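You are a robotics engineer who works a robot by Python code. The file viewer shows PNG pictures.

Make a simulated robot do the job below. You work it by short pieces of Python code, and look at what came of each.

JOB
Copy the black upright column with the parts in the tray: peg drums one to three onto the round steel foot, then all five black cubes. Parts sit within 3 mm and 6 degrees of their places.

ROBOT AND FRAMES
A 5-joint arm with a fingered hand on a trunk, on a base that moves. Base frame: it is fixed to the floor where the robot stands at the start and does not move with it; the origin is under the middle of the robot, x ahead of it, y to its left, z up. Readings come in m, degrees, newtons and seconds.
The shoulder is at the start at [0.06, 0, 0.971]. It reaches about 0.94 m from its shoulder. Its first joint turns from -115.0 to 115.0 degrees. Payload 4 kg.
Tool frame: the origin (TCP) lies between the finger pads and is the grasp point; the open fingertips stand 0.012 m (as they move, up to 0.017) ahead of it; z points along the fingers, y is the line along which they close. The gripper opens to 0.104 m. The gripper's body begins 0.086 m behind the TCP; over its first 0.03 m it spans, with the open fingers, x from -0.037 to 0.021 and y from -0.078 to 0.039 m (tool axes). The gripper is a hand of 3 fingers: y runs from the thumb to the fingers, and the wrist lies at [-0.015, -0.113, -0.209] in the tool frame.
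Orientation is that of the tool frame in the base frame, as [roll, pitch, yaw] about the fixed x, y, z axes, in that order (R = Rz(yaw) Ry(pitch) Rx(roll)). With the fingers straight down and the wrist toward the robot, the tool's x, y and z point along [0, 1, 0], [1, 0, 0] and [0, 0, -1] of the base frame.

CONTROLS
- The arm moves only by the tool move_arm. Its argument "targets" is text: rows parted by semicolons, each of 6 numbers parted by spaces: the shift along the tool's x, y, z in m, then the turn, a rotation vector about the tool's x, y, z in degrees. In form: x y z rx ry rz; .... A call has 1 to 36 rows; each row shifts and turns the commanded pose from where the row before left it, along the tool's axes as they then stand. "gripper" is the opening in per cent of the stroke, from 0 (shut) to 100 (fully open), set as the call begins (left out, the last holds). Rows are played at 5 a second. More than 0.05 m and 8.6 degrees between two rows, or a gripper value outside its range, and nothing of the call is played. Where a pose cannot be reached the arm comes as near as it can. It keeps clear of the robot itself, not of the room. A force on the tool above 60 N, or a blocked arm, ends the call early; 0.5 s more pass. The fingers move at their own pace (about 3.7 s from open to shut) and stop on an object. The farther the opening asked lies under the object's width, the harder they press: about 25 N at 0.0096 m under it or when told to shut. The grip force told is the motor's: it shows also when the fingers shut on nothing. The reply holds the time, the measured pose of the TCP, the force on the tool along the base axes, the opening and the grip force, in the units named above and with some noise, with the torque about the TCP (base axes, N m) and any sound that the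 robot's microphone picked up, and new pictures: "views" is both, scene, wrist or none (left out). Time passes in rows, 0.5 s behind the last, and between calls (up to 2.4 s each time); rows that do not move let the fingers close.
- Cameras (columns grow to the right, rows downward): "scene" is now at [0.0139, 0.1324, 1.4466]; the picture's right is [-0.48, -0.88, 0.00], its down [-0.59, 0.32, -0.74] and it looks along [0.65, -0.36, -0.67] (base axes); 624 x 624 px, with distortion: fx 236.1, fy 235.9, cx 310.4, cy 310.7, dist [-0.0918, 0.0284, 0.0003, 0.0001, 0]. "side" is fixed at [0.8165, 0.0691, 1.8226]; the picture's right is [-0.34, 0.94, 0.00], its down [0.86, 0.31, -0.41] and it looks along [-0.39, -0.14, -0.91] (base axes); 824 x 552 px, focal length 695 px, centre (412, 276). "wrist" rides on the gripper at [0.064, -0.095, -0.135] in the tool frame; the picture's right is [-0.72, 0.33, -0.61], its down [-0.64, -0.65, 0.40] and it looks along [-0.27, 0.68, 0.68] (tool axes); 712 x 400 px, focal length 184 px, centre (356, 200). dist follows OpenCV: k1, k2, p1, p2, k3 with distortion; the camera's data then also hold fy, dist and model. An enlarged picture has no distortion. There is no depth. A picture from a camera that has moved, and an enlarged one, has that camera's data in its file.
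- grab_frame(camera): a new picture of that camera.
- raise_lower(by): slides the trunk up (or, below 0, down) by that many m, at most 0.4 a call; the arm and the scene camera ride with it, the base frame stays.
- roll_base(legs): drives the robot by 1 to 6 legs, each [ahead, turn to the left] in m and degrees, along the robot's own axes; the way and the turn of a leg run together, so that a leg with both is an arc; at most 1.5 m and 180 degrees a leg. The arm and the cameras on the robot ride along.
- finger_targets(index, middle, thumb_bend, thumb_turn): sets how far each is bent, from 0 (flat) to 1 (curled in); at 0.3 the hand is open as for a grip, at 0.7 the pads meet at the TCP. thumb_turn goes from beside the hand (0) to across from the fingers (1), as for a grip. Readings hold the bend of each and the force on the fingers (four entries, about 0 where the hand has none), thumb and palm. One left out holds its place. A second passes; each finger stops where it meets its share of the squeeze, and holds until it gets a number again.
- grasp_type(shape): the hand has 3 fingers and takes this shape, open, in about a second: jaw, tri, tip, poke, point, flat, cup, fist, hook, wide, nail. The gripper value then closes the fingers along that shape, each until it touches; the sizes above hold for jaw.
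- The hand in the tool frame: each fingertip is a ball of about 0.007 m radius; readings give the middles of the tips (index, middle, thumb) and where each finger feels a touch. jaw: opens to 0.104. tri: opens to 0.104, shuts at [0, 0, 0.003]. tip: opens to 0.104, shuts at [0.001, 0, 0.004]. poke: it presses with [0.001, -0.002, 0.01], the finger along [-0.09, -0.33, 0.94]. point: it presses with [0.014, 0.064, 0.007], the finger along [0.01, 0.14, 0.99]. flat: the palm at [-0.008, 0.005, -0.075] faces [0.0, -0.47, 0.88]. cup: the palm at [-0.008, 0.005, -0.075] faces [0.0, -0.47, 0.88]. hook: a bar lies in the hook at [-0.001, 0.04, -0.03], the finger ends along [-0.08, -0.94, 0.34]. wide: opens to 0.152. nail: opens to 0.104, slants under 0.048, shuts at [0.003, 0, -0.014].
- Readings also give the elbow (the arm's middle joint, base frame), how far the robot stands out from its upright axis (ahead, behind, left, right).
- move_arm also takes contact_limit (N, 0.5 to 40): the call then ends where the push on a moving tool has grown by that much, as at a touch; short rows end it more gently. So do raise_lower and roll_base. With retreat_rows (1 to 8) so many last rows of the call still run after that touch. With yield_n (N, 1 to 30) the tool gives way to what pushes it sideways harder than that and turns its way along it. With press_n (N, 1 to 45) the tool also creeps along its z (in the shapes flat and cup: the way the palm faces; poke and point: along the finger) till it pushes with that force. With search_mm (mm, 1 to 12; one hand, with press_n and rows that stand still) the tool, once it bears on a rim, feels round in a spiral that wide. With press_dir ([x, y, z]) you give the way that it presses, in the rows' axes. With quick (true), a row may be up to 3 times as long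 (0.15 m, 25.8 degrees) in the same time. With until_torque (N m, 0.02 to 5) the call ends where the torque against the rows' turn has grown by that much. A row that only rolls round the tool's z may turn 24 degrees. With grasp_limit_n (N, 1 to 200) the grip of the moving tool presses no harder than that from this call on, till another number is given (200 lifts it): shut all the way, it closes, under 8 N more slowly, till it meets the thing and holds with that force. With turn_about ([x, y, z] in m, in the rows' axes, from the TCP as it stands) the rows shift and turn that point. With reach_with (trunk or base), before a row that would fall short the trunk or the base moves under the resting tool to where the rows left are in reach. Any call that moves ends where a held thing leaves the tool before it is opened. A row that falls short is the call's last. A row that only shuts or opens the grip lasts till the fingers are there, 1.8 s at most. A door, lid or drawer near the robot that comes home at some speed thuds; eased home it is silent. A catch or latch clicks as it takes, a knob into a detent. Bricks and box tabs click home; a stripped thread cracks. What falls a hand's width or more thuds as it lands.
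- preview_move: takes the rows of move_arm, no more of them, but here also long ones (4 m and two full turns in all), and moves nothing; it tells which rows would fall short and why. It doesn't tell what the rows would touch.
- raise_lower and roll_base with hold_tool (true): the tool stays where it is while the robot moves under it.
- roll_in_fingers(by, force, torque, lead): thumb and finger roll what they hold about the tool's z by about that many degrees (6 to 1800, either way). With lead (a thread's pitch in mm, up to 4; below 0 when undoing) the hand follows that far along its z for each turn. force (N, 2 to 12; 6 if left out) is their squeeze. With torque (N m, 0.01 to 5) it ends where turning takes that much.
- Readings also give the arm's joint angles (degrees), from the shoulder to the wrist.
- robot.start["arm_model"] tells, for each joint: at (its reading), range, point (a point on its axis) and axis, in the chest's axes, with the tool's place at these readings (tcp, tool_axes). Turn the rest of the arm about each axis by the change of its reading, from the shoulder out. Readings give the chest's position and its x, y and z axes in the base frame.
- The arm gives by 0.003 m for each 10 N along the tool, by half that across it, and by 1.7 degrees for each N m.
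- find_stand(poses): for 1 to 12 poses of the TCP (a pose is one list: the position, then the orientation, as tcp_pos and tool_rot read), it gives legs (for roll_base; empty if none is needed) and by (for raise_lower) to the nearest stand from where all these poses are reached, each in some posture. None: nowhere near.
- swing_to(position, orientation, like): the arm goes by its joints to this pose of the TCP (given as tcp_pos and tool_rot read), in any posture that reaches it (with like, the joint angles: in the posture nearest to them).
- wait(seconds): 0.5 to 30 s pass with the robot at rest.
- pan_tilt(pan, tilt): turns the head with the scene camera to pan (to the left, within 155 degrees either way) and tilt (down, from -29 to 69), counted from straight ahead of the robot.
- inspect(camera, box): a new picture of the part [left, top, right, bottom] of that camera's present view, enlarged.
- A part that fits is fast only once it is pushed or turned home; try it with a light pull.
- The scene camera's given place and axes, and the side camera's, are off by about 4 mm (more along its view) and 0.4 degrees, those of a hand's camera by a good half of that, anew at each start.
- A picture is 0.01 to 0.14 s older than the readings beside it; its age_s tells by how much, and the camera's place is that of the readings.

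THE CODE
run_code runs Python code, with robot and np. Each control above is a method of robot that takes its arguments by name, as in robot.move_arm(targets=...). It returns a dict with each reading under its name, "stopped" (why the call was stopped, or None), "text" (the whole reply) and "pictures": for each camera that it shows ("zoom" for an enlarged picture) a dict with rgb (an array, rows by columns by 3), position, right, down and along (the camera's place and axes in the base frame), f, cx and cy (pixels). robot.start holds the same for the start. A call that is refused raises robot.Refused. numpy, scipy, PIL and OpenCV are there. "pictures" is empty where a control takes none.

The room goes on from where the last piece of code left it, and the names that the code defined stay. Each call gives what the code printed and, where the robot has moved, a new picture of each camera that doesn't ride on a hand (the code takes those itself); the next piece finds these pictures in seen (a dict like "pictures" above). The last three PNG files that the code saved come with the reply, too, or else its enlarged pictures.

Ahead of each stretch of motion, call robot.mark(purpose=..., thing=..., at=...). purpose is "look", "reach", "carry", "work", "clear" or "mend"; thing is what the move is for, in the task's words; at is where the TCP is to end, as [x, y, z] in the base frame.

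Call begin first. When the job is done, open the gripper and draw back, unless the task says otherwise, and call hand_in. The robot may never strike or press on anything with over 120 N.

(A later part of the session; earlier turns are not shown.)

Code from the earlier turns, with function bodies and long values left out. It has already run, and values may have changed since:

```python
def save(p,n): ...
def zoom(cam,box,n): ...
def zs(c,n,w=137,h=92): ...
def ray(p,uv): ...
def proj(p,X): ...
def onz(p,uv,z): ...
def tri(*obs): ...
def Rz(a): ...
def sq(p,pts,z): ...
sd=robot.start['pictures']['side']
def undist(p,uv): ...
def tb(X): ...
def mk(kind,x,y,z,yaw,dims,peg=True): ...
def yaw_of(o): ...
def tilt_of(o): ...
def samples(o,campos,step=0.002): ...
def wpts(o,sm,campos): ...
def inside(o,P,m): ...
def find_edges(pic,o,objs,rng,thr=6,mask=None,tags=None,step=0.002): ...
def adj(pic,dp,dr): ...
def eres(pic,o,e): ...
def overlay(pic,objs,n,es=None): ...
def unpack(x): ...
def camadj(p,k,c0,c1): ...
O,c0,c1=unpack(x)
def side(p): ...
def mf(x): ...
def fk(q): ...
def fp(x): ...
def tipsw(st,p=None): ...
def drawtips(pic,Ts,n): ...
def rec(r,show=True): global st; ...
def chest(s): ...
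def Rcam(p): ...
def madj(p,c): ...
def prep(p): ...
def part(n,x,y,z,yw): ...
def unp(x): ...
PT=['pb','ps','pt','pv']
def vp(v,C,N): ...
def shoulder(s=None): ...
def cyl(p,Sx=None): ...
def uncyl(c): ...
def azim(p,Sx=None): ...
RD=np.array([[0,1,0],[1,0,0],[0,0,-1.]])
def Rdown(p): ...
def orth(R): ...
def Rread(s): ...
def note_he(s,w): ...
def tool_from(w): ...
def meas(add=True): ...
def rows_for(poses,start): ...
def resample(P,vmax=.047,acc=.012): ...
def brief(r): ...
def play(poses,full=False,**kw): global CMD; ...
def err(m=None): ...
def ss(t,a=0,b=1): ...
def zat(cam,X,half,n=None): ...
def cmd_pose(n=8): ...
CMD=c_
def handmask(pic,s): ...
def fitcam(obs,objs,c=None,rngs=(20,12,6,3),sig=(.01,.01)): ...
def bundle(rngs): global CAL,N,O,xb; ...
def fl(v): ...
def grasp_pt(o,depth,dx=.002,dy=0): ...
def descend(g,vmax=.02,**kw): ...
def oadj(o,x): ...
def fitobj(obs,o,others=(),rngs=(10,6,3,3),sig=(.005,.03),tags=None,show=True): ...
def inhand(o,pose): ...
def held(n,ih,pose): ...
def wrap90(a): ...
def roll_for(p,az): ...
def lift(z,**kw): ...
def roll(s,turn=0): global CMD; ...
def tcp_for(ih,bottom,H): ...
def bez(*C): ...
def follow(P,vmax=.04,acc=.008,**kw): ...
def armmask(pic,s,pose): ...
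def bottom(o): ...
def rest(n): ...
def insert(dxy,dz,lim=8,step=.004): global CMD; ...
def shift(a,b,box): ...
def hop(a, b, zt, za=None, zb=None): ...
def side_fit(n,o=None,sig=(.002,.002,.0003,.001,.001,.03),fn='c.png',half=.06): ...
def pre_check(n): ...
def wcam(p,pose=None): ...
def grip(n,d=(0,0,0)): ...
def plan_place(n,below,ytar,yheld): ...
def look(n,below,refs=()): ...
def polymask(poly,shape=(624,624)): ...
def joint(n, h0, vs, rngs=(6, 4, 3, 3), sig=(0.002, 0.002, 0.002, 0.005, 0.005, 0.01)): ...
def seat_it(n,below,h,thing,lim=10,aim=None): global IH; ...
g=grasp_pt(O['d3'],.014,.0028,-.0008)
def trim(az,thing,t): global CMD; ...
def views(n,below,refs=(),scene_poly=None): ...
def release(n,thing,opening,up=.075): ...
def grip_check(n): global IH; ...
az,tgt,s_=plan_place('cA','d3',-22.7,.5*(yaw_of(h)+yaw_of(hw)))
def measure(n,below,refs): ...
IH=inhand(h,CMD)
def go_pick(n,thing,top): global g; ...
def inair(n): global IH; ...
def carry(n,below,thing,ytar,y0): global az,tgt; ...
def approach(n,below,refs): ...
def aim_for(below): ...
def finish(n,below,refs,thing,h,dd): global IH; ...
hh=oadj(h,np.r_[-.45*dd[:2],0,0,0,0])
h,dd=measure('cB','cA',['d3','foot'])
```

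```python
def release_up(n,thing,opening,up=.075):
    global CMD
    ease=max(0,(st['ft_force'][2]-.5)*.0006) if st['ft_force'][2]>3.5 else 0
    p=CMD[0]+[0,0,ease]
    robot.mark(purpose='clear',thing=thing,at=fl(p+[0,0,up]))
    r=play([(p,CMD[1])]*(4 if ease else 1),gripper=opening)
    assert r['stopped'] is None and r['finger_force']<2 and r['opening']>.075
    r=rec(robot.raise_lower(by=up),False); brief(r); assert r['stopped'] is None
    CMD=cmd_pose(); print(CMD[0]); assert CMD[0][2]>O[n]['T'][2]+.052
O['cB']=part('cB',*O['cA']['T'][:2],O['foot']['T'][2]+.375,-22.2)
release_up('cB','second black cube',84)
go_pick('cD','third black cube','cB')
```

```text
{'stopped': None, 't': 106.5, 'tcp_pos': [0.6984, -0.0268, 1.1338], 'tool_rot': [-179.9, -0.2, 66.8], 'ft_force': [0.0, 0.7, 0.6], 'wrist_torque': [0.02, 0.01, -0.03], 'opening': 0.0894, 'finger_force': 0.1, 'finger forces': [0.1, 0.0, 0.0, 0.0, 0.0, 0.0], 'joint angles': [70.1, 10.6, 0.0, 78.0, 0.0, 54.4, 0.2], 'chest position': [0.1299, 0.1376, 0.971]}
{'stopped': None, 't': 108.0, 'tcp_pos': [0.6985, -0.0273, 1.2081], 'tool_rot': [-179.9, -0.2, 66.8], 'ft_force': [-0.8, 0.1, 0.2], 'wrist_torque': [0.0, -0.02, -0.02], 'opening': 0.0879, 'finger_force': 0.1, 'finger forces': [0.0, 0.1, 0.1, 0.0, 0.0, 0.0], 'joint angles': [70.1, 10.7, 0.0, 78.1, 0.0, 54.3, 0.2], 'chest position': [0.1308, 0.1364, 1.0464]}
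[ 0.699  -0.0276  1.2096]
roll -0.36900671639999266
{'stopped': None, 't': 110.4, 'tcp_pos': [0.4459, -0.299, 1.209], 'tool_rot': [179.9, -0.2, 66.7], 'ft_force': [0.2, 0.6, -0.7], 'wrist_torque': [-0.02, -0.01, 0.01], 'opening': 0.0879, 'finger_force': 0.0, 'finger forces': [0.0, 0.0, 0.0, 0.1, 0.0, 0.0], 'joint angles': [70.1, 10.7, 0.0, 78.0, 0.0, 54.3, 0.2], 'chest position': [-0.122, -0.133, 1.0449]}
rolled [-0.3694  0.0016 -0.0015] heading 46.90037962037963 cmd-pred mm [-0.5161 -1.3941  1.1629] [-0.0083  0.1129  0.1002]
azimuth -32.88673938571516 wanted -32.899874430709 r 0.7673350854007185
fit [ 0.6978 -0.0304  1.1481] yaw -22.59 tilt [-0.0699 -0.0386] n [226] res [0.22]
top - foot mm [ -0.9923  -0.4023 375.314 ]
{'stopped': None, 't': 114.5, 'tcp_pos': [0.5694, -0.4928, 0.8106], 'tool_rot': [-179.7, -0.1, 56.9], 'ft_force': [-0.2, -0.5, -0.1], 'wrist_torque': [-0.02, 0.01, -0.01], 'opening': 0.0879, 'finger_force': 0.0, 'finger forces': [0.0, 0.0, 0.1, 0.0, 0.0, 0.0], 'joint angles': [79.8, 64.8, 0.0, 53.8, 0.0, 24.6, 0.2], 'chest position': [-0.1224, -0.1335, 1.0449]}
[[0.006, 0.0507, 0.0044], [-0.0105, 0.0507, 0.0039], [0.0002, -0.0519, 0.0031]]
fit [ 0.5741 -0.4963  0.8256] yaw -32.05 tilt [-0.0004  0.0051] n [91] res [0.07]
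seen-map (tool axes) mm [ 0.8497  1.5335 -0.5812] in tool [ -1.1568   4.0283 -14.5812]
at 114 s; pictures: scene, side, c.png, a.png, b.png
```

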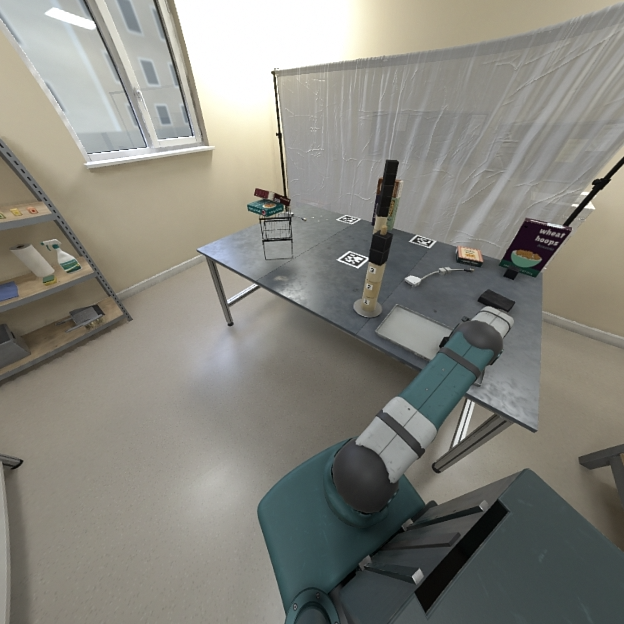

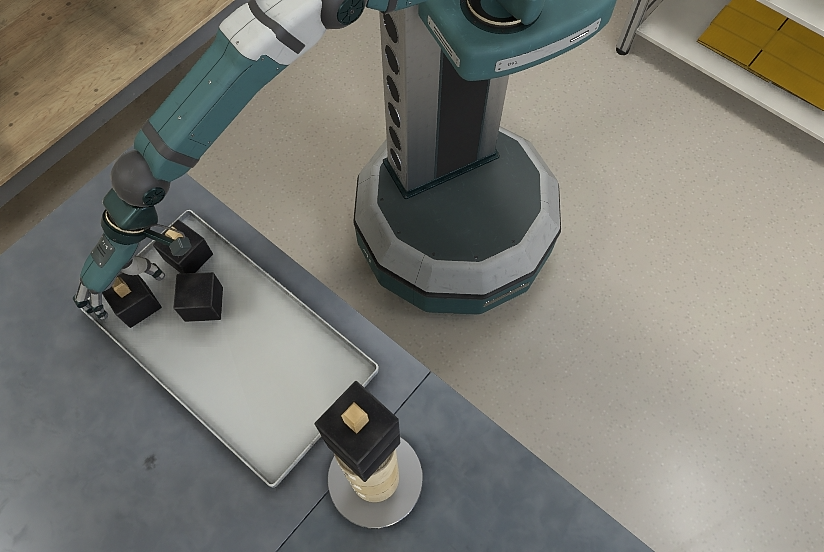

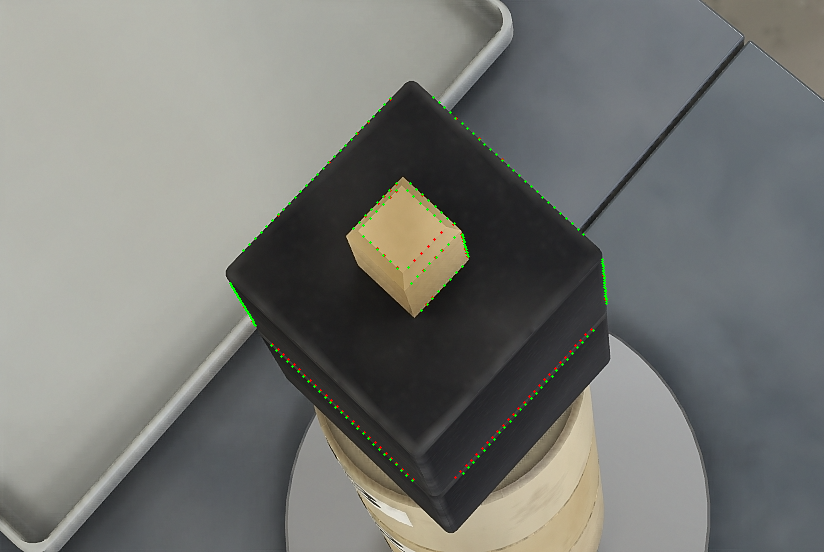

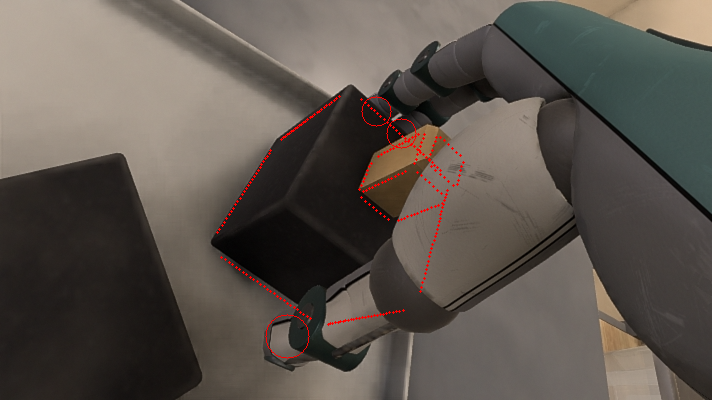

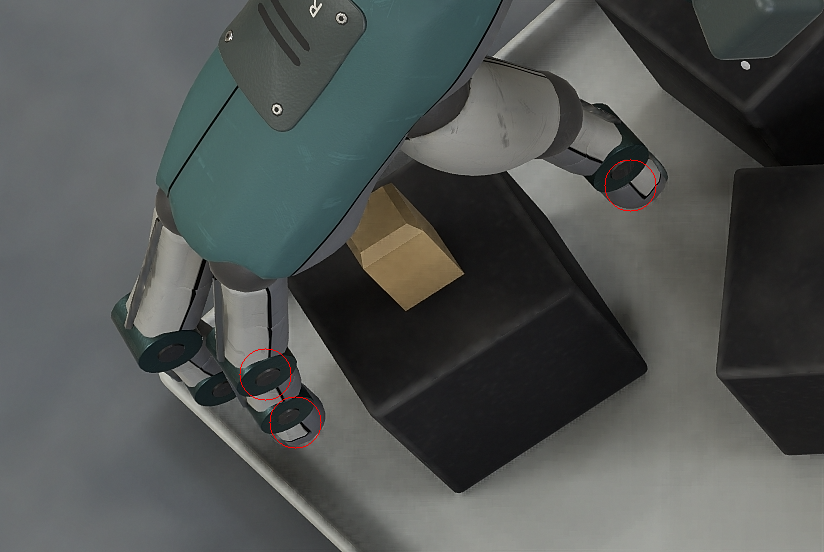

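```python
s_now=seen['scene']
print('shelf leg',onz(sd,(622,54),0),'bench leg',onz(s_now,undist(s_now,(586,466)),0),'shelf edge',onz(s_now,undist(s_now,(10,600)),.15))
def grip(n,d=(0,0,0)):
    p=CMD[0]+CMD[1]@np.array(d,float)
    play([(p,Rdown(p))]*8 if np.any(d) else [CMD],gripper=0); return grip_check(n)
def approach(n,below,refs):
    global IH
    h,dd=measure(n,below,refs); IH=inhand(h,CMD)
    t=tcp_for(IH,np.r_[aim_for(below),O[below]['T'][2]],.06); d=CMD[1].T@(t-CMD[0]); print('off (tool) mm',d*1000)
    r=descend(t+[0,0,.038],.01); assert r['stopped'] is None
    return measure(n,below,refs)
robot.mark(purpose='reach',thing='third black cube',at=fl(g))
h,hw=grip('cD',(0,.0025,0)); assert st['finger forces'][4]>18
carry('cD','cB','third black cube',-23.0,yaw_of(h))
if abs(azim(tgt)-az)<1.3: h,dd=approach('cD','cB',['d3','foot'])
```

```text
shelf leg [-0.9578  0.1829  0.    ] bench leg [ 0.6062 -1.4448 -0.    ] shelf edge [-0.6257  0.9961  0.15  ]
{'stopped': None, 't': 116.5, 'tcp_pos': [0.5727, -0.4938, 0.8097], 'tool_rot': [-179.7, -0.2, 56.9], 'ft_force': [0.1, 0.5, 0.0], 'wrist_torque': [0.0, 0.0, 0.0], 'opening': 0.0501, 'finger_force': 25.3, 'finger forces': [15.8, 8.7, 0.1, 0.1, 24.3, 0.1], 'joint angles': [79.7, 65.5, 0.0, 52.3, 0.0, 25.3, 0.3], 'chest position': [-0.1224, -0.1335, 1.0449]}
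[[0.0059, 0.0332, 0.004], [-0.0111, 0.0345, 0.0045], [-0.0006, -0.0353, 0.0035]] [[0.0063, 0.0283, 0.0034], [-0.0118, 0.0308, 0.0041], [0.0003, -0.0297, 0.0037]]
map [ 0.5724 -0.4962  0.825 ] -32.4 azimuth -32.83863666726315
fit [ 0.5717 -0.4957  0.8269] yaw -31.88 tilt [-0.035   0.2968] n [107] res [0.13]
fit [ 0.5716 -0.4961  0.825 ] yaw -31.6 tilt [ 0.1357 -0.1844] n [121] res [0.22]
in hand [-0.0023 -0.0007 -0.014 ] [-0.0019 -0.0009 -0.0159]
azimuth -24.239151627341894 target [ 0.6996 -0.0288  1.1942] roll 0.38162587522418207
clearance 0.30933424287969047
Traceback (most recent call last):
  File "code53", line 15, in <module>
    carry('cD','cB','third black cube',-23.0,yaw_of(h))
    ~~~~~^^^^^^^^^^^^^^^^^^^^^^^^^^^^^^^^^^^^^^^^^^^^^^
  File "code49", line 26, in carry
    pv=robot.preview_move(targets=rows_for(poses,CMD))['text']; assert pv.startswith('every row'),pv
                                                                       ~~~~~~~~~~~~~^^^^^^^^^^^^^
AssertionError: would fall short: row 11, 12 (row 11: the arm is stretched; short by 0.033 m and 0.0 degrees; another posture of the arm reaches the last pose; with reach_with the robot looks for a place from which the rows are in reach)
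fingertips at the last pose, as now bent (base frame): [[0.471, -0.315, 1.246], [0.465, -0.331, 1.246], [0.407, -0.293, 1.247]]
at 116 s; pictures: scene, side, a.png, b.png
```

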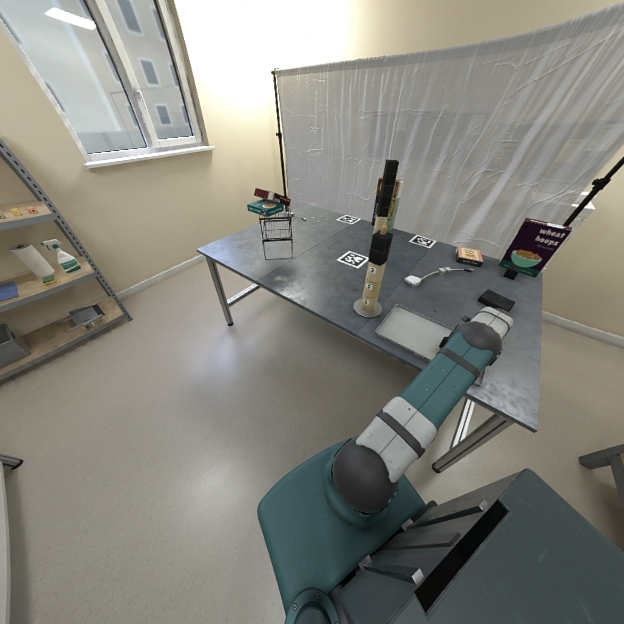

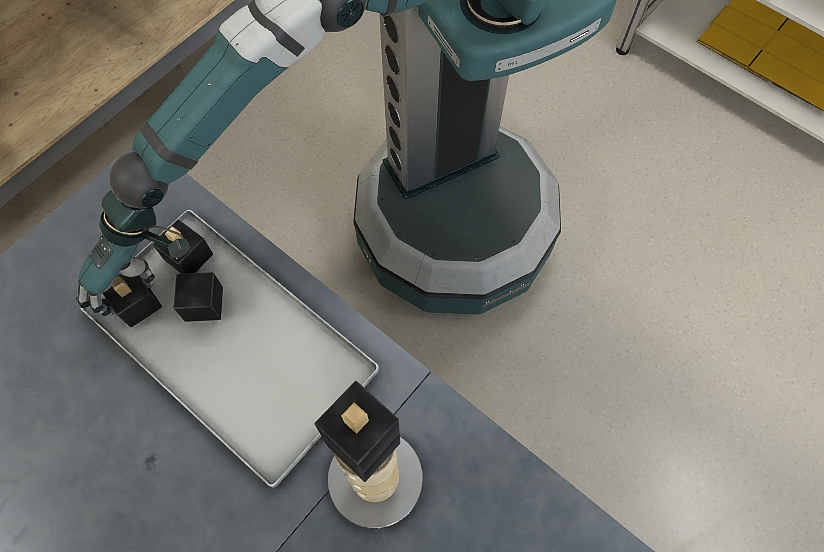

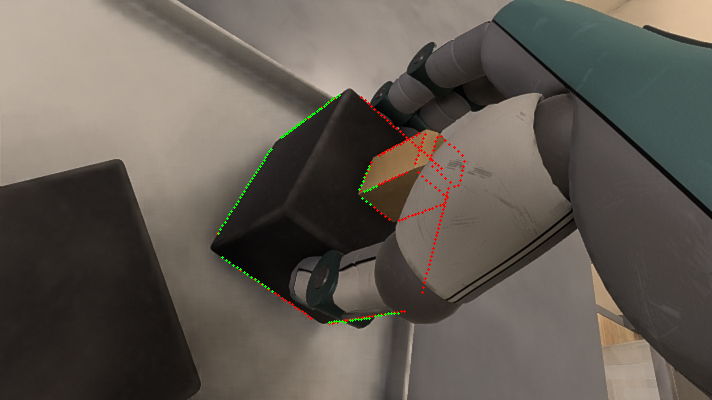

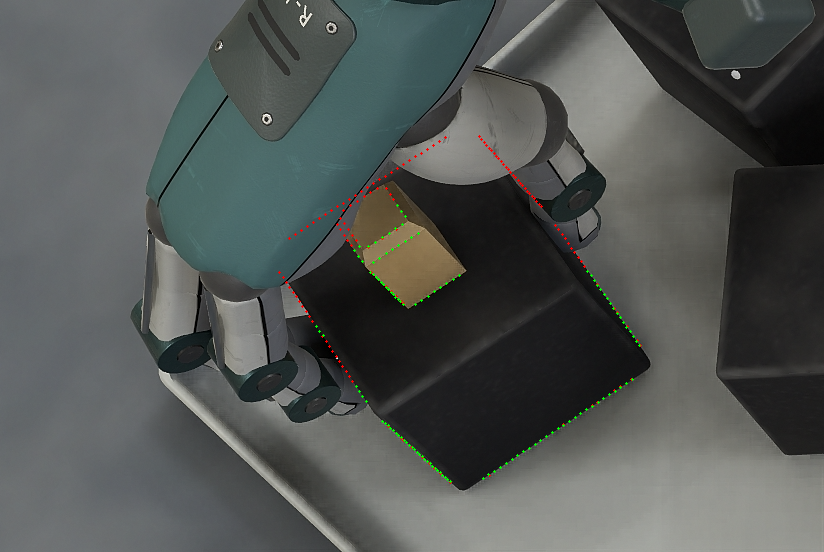

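```python
def carry(n,below,thing,ytar,y0,knee=.16):
    global az,tgt
    az,tgt,s=plan_place(n,below,ytar,y0)
    robot.mark(purpose='carry',thing=thing,at=fl(tgt))
    hov=tgt+[0,0,.056]-chest(st)[1][:,0]*s; a=CMD[0]
    P=[a]+bez(a+[0,0,.08],a+[0,0,knee],hov)
    ztop=O[below]['T'][2]+.032; cl=9
    for p in P:
        for off,zlow,rad in(((0,0,0),-.046,.045),((.064,-.095,0),.10,.04),((0,.05,0),-.015,.03),((0,-.05,0),-.015,.02)):
            if p[2]+zlow<ztop+.012: cl=min(cl,np.linalg.norm((p+Rdown(p)@off-O[below]['T'])[:2])-rad-.043)
    print('clearance',cl); assert cl>.025
    poses=[(q,Rdown(q)) for q in resample(P,.045,.007)]
    pv=robot.preview_move(targets=rows_for(poses,CMD))['text']; assert pv.startswith('every row'),pv
    r=play(poses); assert r['stopped'] is None
    h=inair(n); assert bottom(h)[2]>ztop+.012
    az,tgt,s=plan_place(n,below,ytar,ytar+wrap90(yaw_of(h)-ytar))
    r=roll(s); assert r['stopped'] is None
    print('azimuth at target',azim(tgt),'wanted',az)
carry('cD','cB','third black cube',-22.9,yaw_of(h))
if abs(azim(tgt)-az)<1.3: h,dd=approach('cD','cB',['d3','foot'])
```

```text
azimuth -24.139151627341892 target [ 0.6996 -0.0288  1.1942] roll 0.38058712732848693
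clearance 0.2805665646455148
{'stopped': None, 't': 120.6, 'tcp_pos': [0.441, -0.3083, 1.2508], 'tool_rot': [-179.9, 0.0, 65.9], 'ft_force': [0.3, -0.3, -0.8], 'wrist_torque': [0.04, -0.02, 0.01], 'opening': 0.0494, 'finger_force': 25.2, 'finger forces': [15.5, 8.8, 0.0, 0.0, 24.4, 0.1], 'joint angles': [71.0, 12.0, 0.0, 69.4, 0.0, 61.5, 0.0], 'chest position': [-0.1223, -0.1335, 1.0449]}
fit [ 0.4379 -0.3081  1.2656] yaw -23.21 tilt [-0.2791  0.4668] n [110] res [0.12]
fit [ 0.4372 -0.3097  1.2659] yaw -23.04 tilt [-0.3215  0.0533] n [66] res [0.09]
azimuth -24.003900216988093 target [ 0.6999 -0.0274  1.1923] roll 0.3806306336455877
{'stopped': None, 't': 123.2, 'tcp_pos': [0.7052, -0.0291, 1.2508], 'tool_rot': [180.0, 0.0, 65.7], 'ft_force': [0.5, -0.8, -0.8], 'wrist_torque': [-0.03, -0.01, 0.0], 'opening': 0.0494, 'finger_force': 24.9, 'finger forces': [15.5, 8.6, 0.1, 0.0, 24.3, 0.1], 'joint angles': [71.1, 12.0, 0.0, 69.3, 0.0, 61.6, 0.0], 'chest position': [0.1416, 0.1479, 1.0449]}
rolled [ 0.3858 -0.0004  0.    ] heading 46.74650386013687 cmd-pred mm [ 1.0305 -1.9245  1.4047] [-0.0723 -0.005   0.0046]
azimuth at target -24.481090002889943 wanted -24.003900216988093
 view 0 [ 0.0014 -0.0002  0.0007 -0.0022 -0.0029  0.0004] [(111, 0.18), (135, 0.36), (99, 0.57), (83, 0.18)]
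 view 1 [ 0. -0. -0.  0.  0. -0.] [(63, 0.09)]
held [ 0.7029 -0.0317  1.2665] yaw -23.46 tilt [0.0618 0.0027]
bottom-seat mm [ 5.0448 -1.2443 58.3236] yaw below -22.59
off (tool) mm [-0.72   -4.9087 58.3163]
{'stopped': None, 't': 124.3, 'tcp_pos': [0.6992, -0.0277, 1.2301], 'tool_rot': [180.0, 0.1, 65.7], 'ft_force': [-0.5, 0.5, -0.3], 'wrist_torque': [0.0, 0.03, -0.02], 'opening': 0.0494, 'finger_force': 25.1, 'finger forces': [15.6, 8.8, 0.0, 0.0, 24.3, 0.0], 'joint angles': [71.2, 10.3, 0.0, 74.9, 0.0, 57.7, -0.1], 'chest position': [0.1412, 0.1475, 1.0449]}
 view 0 [ 0.0018 -0.0004  0.0008 -0.0034 -0.0027 -0.0005] [(110, 0.18), (110, 0.48), (92, 0.52), (118, 0.31)]
 view 1 [-0. -0.  0.  0. -0.  0.] [(66, 0.22)]
held [ 0.6982 -0.0307  1.2459] yaw -23.59 tilt [ 0.1668 -0.0977]
bottom-seat mm [ 0.1898 -0.1131 37.7695] yaw below -22.59
at 124 s; pictures: scene, side, a.png, b.png
```

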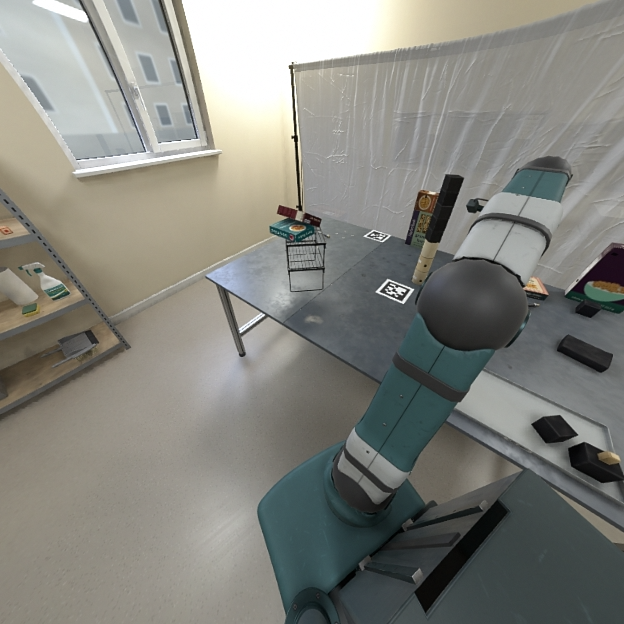

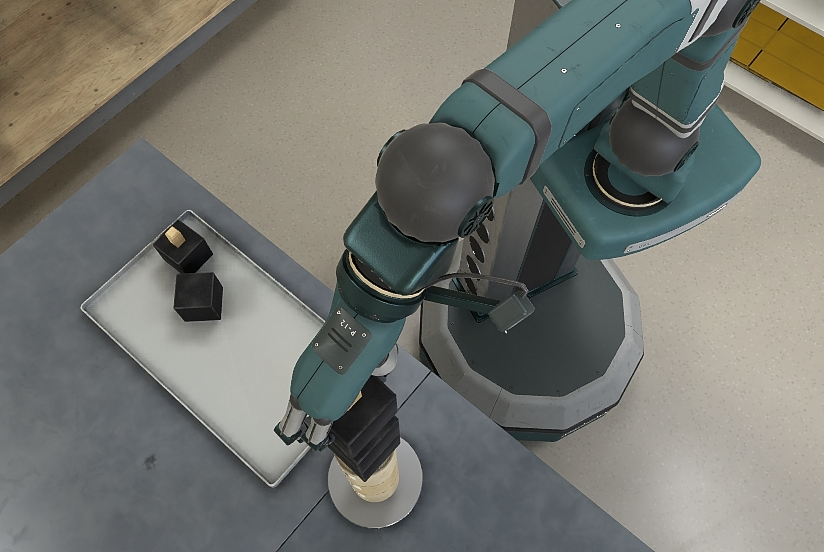

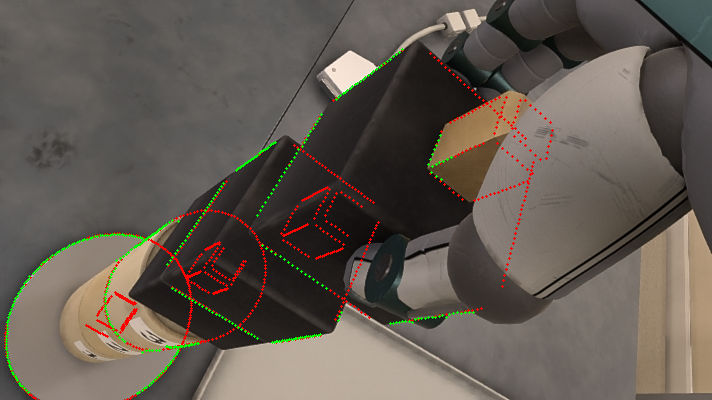

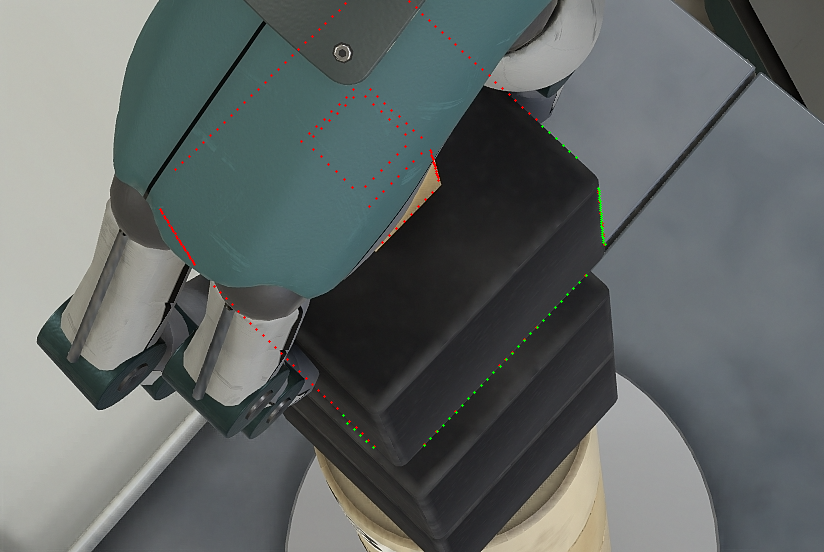

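```python
r=seat_it('cD','cB',h,'third black cube',lim=6,aim=aim_for('cB'))
zat('wrist',CMD[0]-[0,0,.035],.07,'c.png'); zat('side',CMD[0]-[0,0,.05],.06,'b.png');
```

```text
shift mm [  0.0839   0.2276 -37.7695]
t: 127.1
tcp_pos: [0.699, -0.0272, 1.1945]
tool_rot: [179.9, 0.1, 65.7]
ft_force: [0.2, -0.4, 2.2]
wrist_torque: [-0.03, -0.03, 0.0]
opening: 0.0491
finger_force: 24.6
shape: jaw
bend: [0.5, 0.49, 0.55, 1.0]
finger forces: [16.2, 8.8, 0.0, 0.0, 24.7, 0.0]
fingertips: [[0.0059, 0.0332, 0.004], [-0.0111, 0.0345, 0.0045], [-0.0006, -0.0353, 0.0035]]
touch: [[0.0055, 0.0292, 0.0033], [-0.0112, 0.0302, 0.0042], [-0.0001, -0.0298, 0.0023]]
joint angles: [71.1, 9.2, 0.0, 82.0, 0.0, 51.6, -0.1]
elbow: [0.2626, 0.1538, 1.3736]
joints allow a turn about the tool's z of: [0.0, 0.0]
trunk travel left (down, up): [-0.559, 0.431]
robot x, y, heading: [0.1423, 0.1451, 46.7]
stands out: [0.299, 0.286, 0.326, 0.595]
chest position: [0.1404, 0.1469, 1.0456]
chest axes: [[0.6852, 0.7284, 0.0001], [-0.7284, 0.6852, -0.0001], [-0.0002, 0.0, 1.0]]
head pan, tilt: [-28.9, 42.3]
stopped in row 11: the force on the tool changed by as much as was asked; the commanded pose now lies on the row's line, as far along as the tool got
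cmd now [ 0.6994 -0.027   1.1952] went down 0.036033596917337984 of 0.04276946195181563
left to go mm 1.735865034477646
at 127 s; pictures: scene, side, c.png, b.png
```

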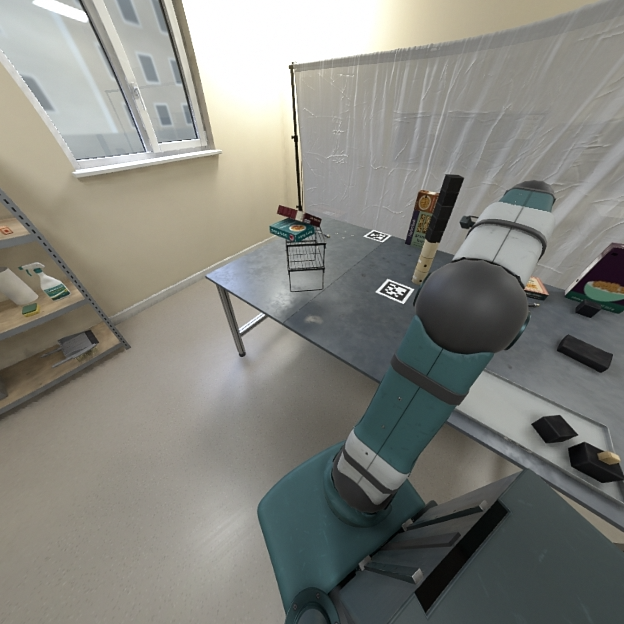

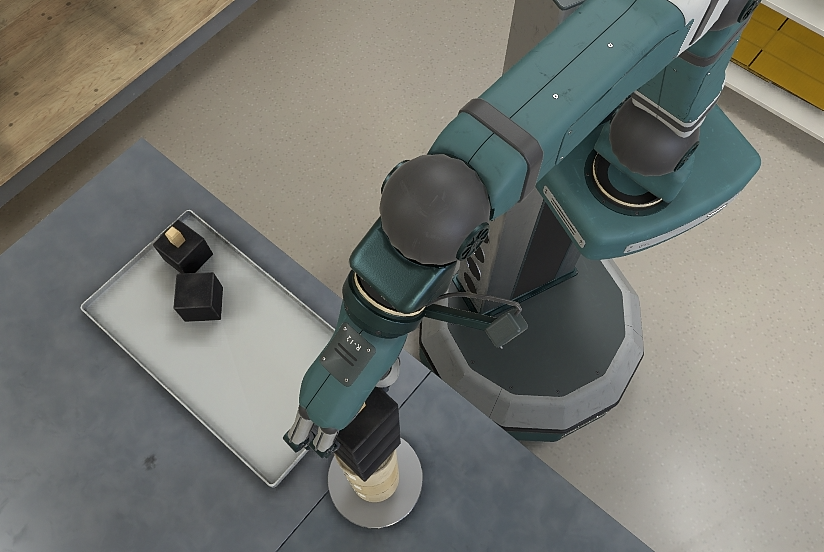

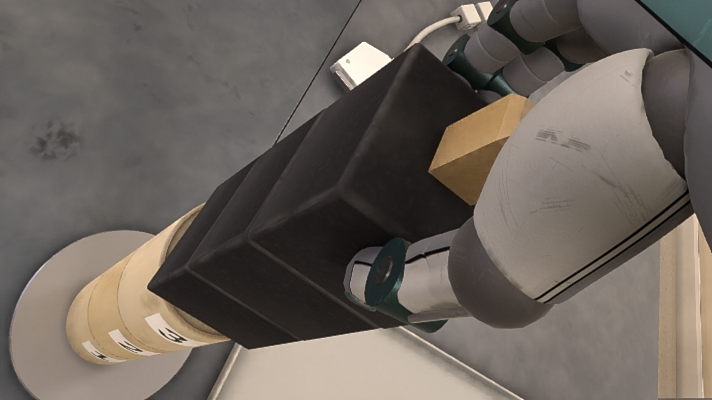

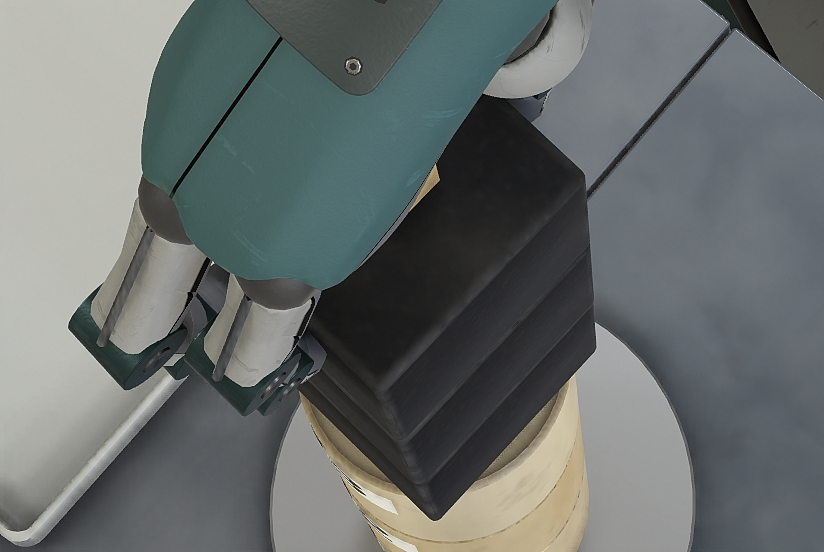

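```python
O['cD']=part('cD',*O['cB']['T'][:2],O['foot']['T'][2]+.435,-23.4)
release_up('cD','third black cube',84)
def side_fit(n,o=None,sig=(.002,.002,.0001,.001,.001,.03),fn='c.png',half=.06):
    o=o or O[n]; z=madj(zat('side',o['T'],half),CAL['side'])
    q,es=fitobj([(z,armmask(z,st,CMD))],o,rest(n),sig=sig,tags=PT+['top','side']); overlay(z,[q],fn,es); return q
def go_pick(n,thing,top,az=None,leg=None):
    global g
    az=yaw_of(O[n])-.5 if az is None else az; g=O[n]['T']-[0,0,.014]+Rz(az)@RD@[.002,-.001,0]
    robot.mark(purpose='reach',thing=thing,at=fl(g))
    leg=leg or (roll_for(g,az),0); print('roll',leg); r=roll(*leg); assert r['stopped'] is None
    print('azimuth',azim(g),'wanted',az,'r',cyl(g)[1])
    O[top]=side_fit(top); print('top - foot mm',(O[top]['T']-O['foot']['T'])*1000)
    assert abs(azim(g)-az)<2.5
    g=grasp_pt(O[n],.014,.002,-.001); a=CMD[0]
    poses=[(q,Rdown(q)) for q in resample(bez(a,g+[0,0,.18],g+[0,0,.075])+[g],.042,.007)]
    pv=robot.preview_move(targets=rows_for(poses,CMD))['text']; assert pv.startswith('every row'),pv
    r=play(poses); print(st['fingertips'])
    pre_check(n)
go_pick('cC','fourth black cube','cD')
```

```text
{'stopped': None, 't': 128.5, 'tcp_pos': [0.6991, -0.0272, 1.194], 'tool_rot': [180.0, 0.1, 65.7], 'ft_force': [0.3, 0.2, 0.3], 'wrist_torque': [-0.01, 0.02, 0.01], 'opening': 0.0888, 'finger_force': 0.0, 'finger forces': [0.1, 0.1, 0.1, 0.0, 0.1, 0.0], 'joint angles': [71.1, 9.3, 0.0, 82.1, 0.0, 51.6, -0.1], 'chest position': [0.1406, 0.1468, 1.0457]}
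{'stopped': None, 't': 130.0, 'tcp_pos': [0.6988, -0.0278, 1.269], 'tool_rot': [180.0, 0.1, 65.7], 'ft_force': [0.1, 0.4, 0.1], 'wrist_torque': [0.01, -0.04, -0.01], 'opening': 0.088, 'finger_force': 0.0, 'finger forces': [0.0, 0.1, 0.0, 0.0, 0.0, 0.0], 'joint angles': [71.1, 9.3, 0.0, 82.2, 0.0, 51.5, -0.1], 'chest position': [0.1418, 0.1472, 1.1212]}
[ 0.6994 -0.0274  1.2699]
roll (-0.5960410820465842, 0)
{'stopped': None, 't': 133.5, 'tcp_pos': [0.2727, -0.4778, 1.2698], 'tool_rot': [-180.0, 0.0, 65.1], 'ft_force': [0.5, 0.1, 0.7], 'wrist_torque': [-0.03, 0.0, 0.03], 'opening': 0.088, 'finger_force': 0.0, 'finger forces': [0.0, 0.0, 0.0, 0.0, 0.0, 0.0], 'joint angles': [71.1, 9.2, 0.0, 82.1, 0.0, 51.6, -0.1], 'chest position': [-0.2825, -0.3005, 1.1209]}
rolled [-0.6168  0.0023 -0.0003] heading 46.18716040341985 cmd-pred mm [-0.1445  1.1165  0.4935] [-0.0946 -0.0307 -0.1013]
azimuth -16.760960542564636 wanted -18.17281706674573 r 0.7341151897894543
fit [ 0.6974 -0.0304  1.2078] yaw -23.32 tilt [-0.0134 -0.0195] n [170] res [0.2]
top - foot mm [ -1.3915  -0.3246 435.0283]
{'stopped': None, 't': 137.6, 'tcp_pos': [0.4636, -0.4538, 0.8116], 'tool_rot': [-180.0, 0.0, 73.2], 'ft_force': [0.2, 0.2, -0.1], 'wrist_torque': [0.01, -0.03, -0.01], 'opening': 0.088, 'finger_force': 0.1, 'finger forces': [0.0, 0.0, 0.0, 0.1, 0.1, 0.0], 'joint angles': [63.0, 66.4, 0.0, 64.2, 0.0, 12.6, 0.0], 'chest position': [-0.2827, -0.3008, 1.1209]}
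[[0.0059, 0.0502, 0.0039], [-0.011, 0.0509, 0.0032], [0.0001, -0.0525, 0.0036]]
fit [ 0.4684 -0.4563  0.8251] yaw -17.26 tilt [-0.0066 -0.0043] n [96] res [0.04]
seen-map (tool axes) mm [ 0.9442  1.6937 -0.0914] in tool [ -1.0586   2.6883 -14.0914]
at 138 s; pictures: scene, side, c.png, a.png, b.png
```

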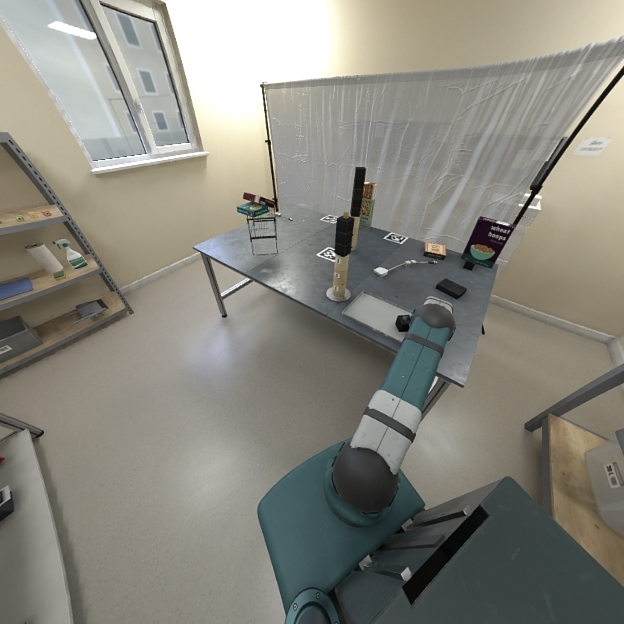

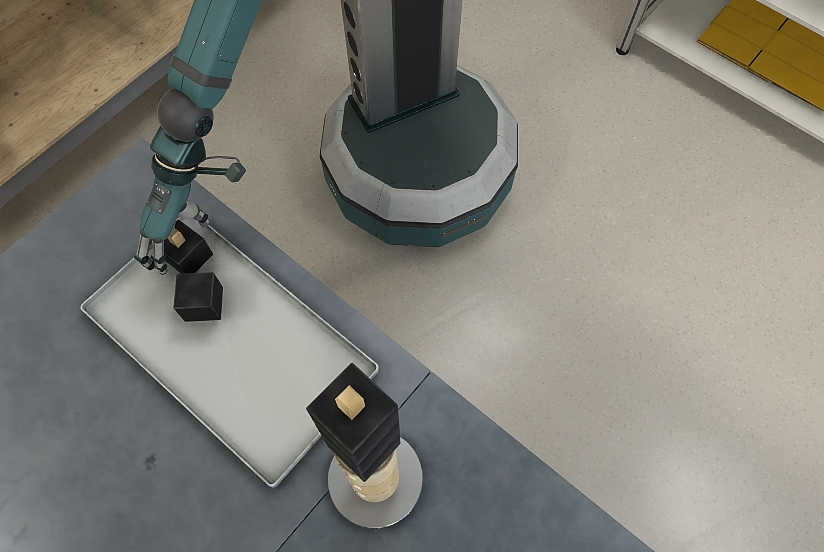

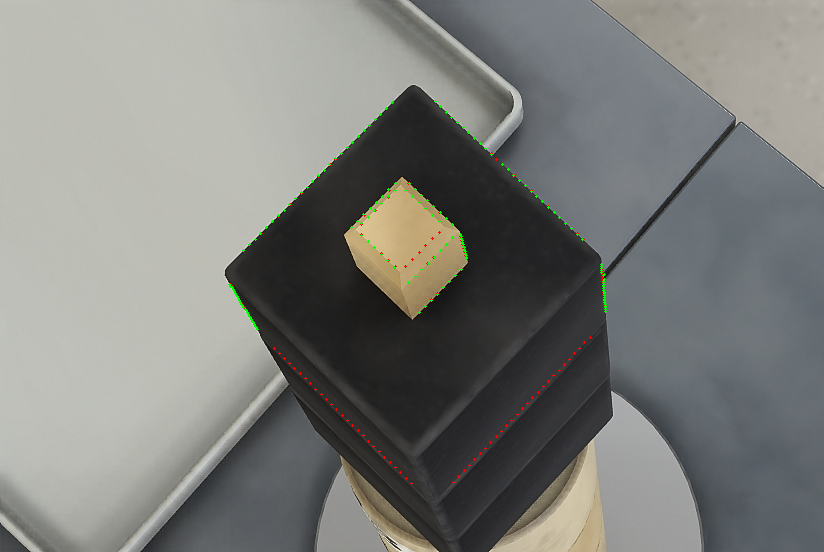

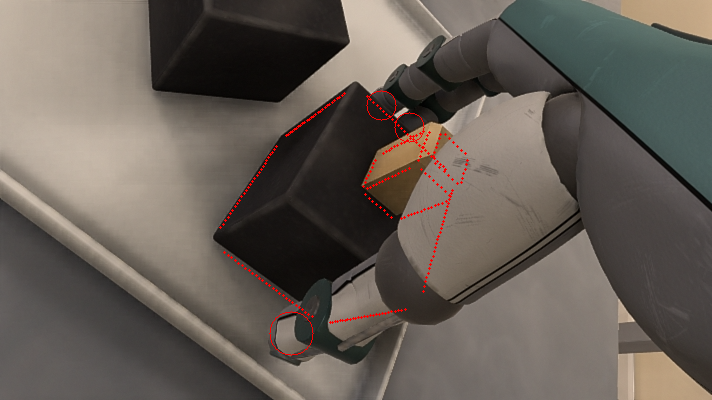

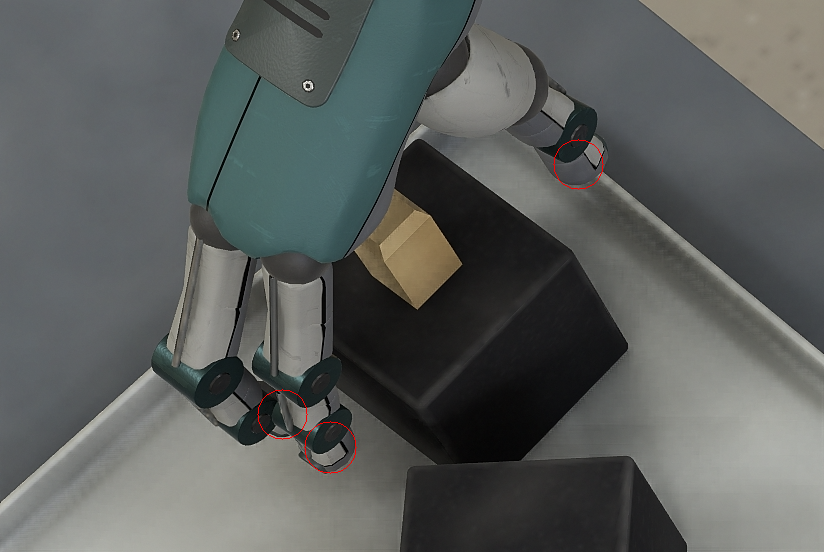

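```python
def carry(n,below,thing,ytar,y0,knee=.16):
    global az,tgt
    az,tgt,s=plan_place(n,below,ytar,y0)
    robot.mark(purpose='carry',thing=thing,at=fl(tgt))
    hov=tgt+[0,0,.056]-chest(st)[1][:,0]*s; a=CMD[0]
    P=[a]+bez(a+[0,0,.08],a+[0,0,knee],hov)
    ztop=O[below]['T'][2]+.032; cl=9
    for p in P:
        for off,zlow,rad in(((0,0,0),-.046,.045),((.064,-.095,0),.10,.04),((0,.05,0),-.015,.03),((0,-.05,0),-.015,.02)):
            if p[2]+zlow<ztop+.012: cl=min(cl,np.linalg.norm((p+Rdown(p)@off-O[below]['T'])[:2])-rad-.043)
    print('clearance',cl); assert cl>.025
    poses=[(q,Rdown(q)) for q in resample(P,.045,.007)]
    pv=robot.preview_move(targets=rows_for(poses,CMD))['text']; assert pv.startswith('every row'),pv
    r=play(poses); assert r['stopped'] is None
    h=inair(n); assert bottom(h)[2]>ztop+.012
    az,tgt,s=plan_place(n,below,ytar,ytar+wrap90(yaw_of(h)-ytar))
    r=roll(s*.985); assert r['stopped'] is None
    print('azimuth at target',azim(tgt),'wanted',az)
robot.mark(purpose='reach',thing='fourth black cube',at=fl(g))
h,hw=grip('cC'); assert st['finger forces'][4]>18
carry('cC','cD','fourth black cube',-23.0,yaw_of(h))
if abs(azim(tgt)-az)<1.3: h,dd=approach('cC','cD',['d3','foot'])
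```

```text
{'stopped': None, 't': 140.1, 'tcp_pos': [0.4637, -0.454, 0.8115], 'tool_rot': [-180.0, 0.0, 73.2], 'ft_force': [-0.5, -0.4, -0.5], 'wrist_torque': [-0.02, 0.02, 0.0], 'opening': 0.05, 'finger_force': 24.6, 'finger forces': [15.0, 8.9, 0.0, 0.0, 23.6, 0.1], 'joint angles': [63.0, 66.4, 0.0, 64.1, 0.0, 12.6, -0.1], 'chest position': [-0.2827, -0.3008, 1.1209]}
[[0.0058, 0.0323, 0.0046], [-0.0115, 0.0316, 0.0039], [0.0006, -0.0375, 0.0026]] [[0.0054, 0.028, 0.0037], [-0.0111, 0.0273, 0.0035], [0.0, -0.0311, 0.0031]]
map [ 0.4665 -0.4567  0.825 ] -17.67 azimuth -16.736325061308506
fit [ 0.4638 -0.4547  0.8254] yaw -18.43 tilt [-0.3169 -0.2017] n [117] res [0.1]
fit [ 0.462  -0.4554  0.825 ] yaw -18.9 tilt [-0.31   -0.2187] n [114] res [0.21]
in hand [-0.0021 -0.0037 -0.014 ] [-0.0009 -0.0021 -0.0144]
azimuth -20.840333306525896 target [ 0.7013 -0.03    1.2538] roll 0.5787565326320585
clearance 0.36964086944600993
{'stopped': None, 't': 144.3, 'tcp_pos': [0.3026, -0.4484, 1.31], 'tool_rot': [179.8, 0.1, 69.1], 'ft_force': [-0.7, 0.3, -0.7], 'wrist_torque': [0.0, 0.03, 0.02], 'opening': 0.0499, 'finger_force': 24.7, 'finger forces': [14.8, 8.7, 0.0, 0.0, 23.7, 0.0], 'joint angles': [67.1, 13.1, 0.0, 70.6, 0.0, 59.2, -0.1], 'chest position': [-0.2827, -0.3008, 1.1209]}
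fit [ 0.2977 -0.4472  1.3251] yaw -22.36 tilt [-1.1878 -0.6564] n [116] res [0.09]
side -35.26395677810753 is not a number from 0 to 552
azimuth -21.48123954406924 target [ 0.6991 -0.0316  1.2526] roll 0.5832368592311084
{'stopped': None, 't': 147.9, 'tcp_pos': [0.7143, -0.012, 1.3094], 'tool_rot': [179.9, 0.0, 69.7], 'ft_force': [0.3, 0.1, 0.4], 'wrist_torque': [-0.02, 0.01, -0.02], 'opening': 0.0482, 'finger_force': 25.1, 'finger forces': [15.6, 9.8, 0.0, 0.1, 25.6, 0.1], 'joint angles': [67.1, 13.1, 0.0, 70.6, 0.0, 59.3, -0.1], 'chest position': [0.128, 0.1303, 1.1212]}
rolled [0.5954 0.0019 0.0003] heading 46.58427813747279 cmd-pred mm [0.4226 0.6475 0.6167] [-0.1006 -0.0577 -0.0682]
azimuth at target -22.70595973716486 wanted -21.48123954406924
 view 0 [ 0.0005 -0.0003  0.0016 -0.003  -0.0031  0.0005] [(117, 0.14), (107, 0.93), (100, 0.51), (95, 0.48)]
 view 1 [ 0. -0.  0.  0.  0.  0.] [(62, 0.14)]
held [ 0.7113 -0.0125  1.3241] yaw -21.95 tilt [-0.7876 -0.9312]
bottom-seat mm [14.7579 18.872  56.2416] yaw below -23.32
off (tool) mm [-22.6876  -7.0372  56.263 ]
{'stopped': None, 't': 149.2, 'tcp_pos': [0.6989, -0.0313, 1.29], 'tool_rot': [179.9, 0.1, 67.5], 'ft_force': [-0.3, -0.8, -0.4], 'wrist_torque': [0.01, -0.01, 0.0], 'opening': 0.0482, 'finger_force': 24.8, 'finger forces': [15.6, 9.8, 0.0, 0.0, 25.4, 0.0], 'joint angles': [69.3, 11.1, 0.0, 76.2, 0.0, 55.6, -0.2], 'chest position': [0.1277, 0.1299, 1.1212]}
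 view 0 [ 0.0001 -0.      0.0018 -0.0033 -0.0008 -0.0009] [(118, 0.23), (110, 1.07), (92, 0.67), (87, 0.19)]
 view 1 [-0. -0.  0.  0. -0.  0.] [(76, 0.17)]
held [ 0.6966 -0.0315  1.3048] yaw -24.31 tilt [-0.834  -0.8233]
bottom-seat mm [ 0.0885 -0.2303 37.0004] yaw below -23.32
at 149 s; pictures: scene, side, a.png, b.png
```

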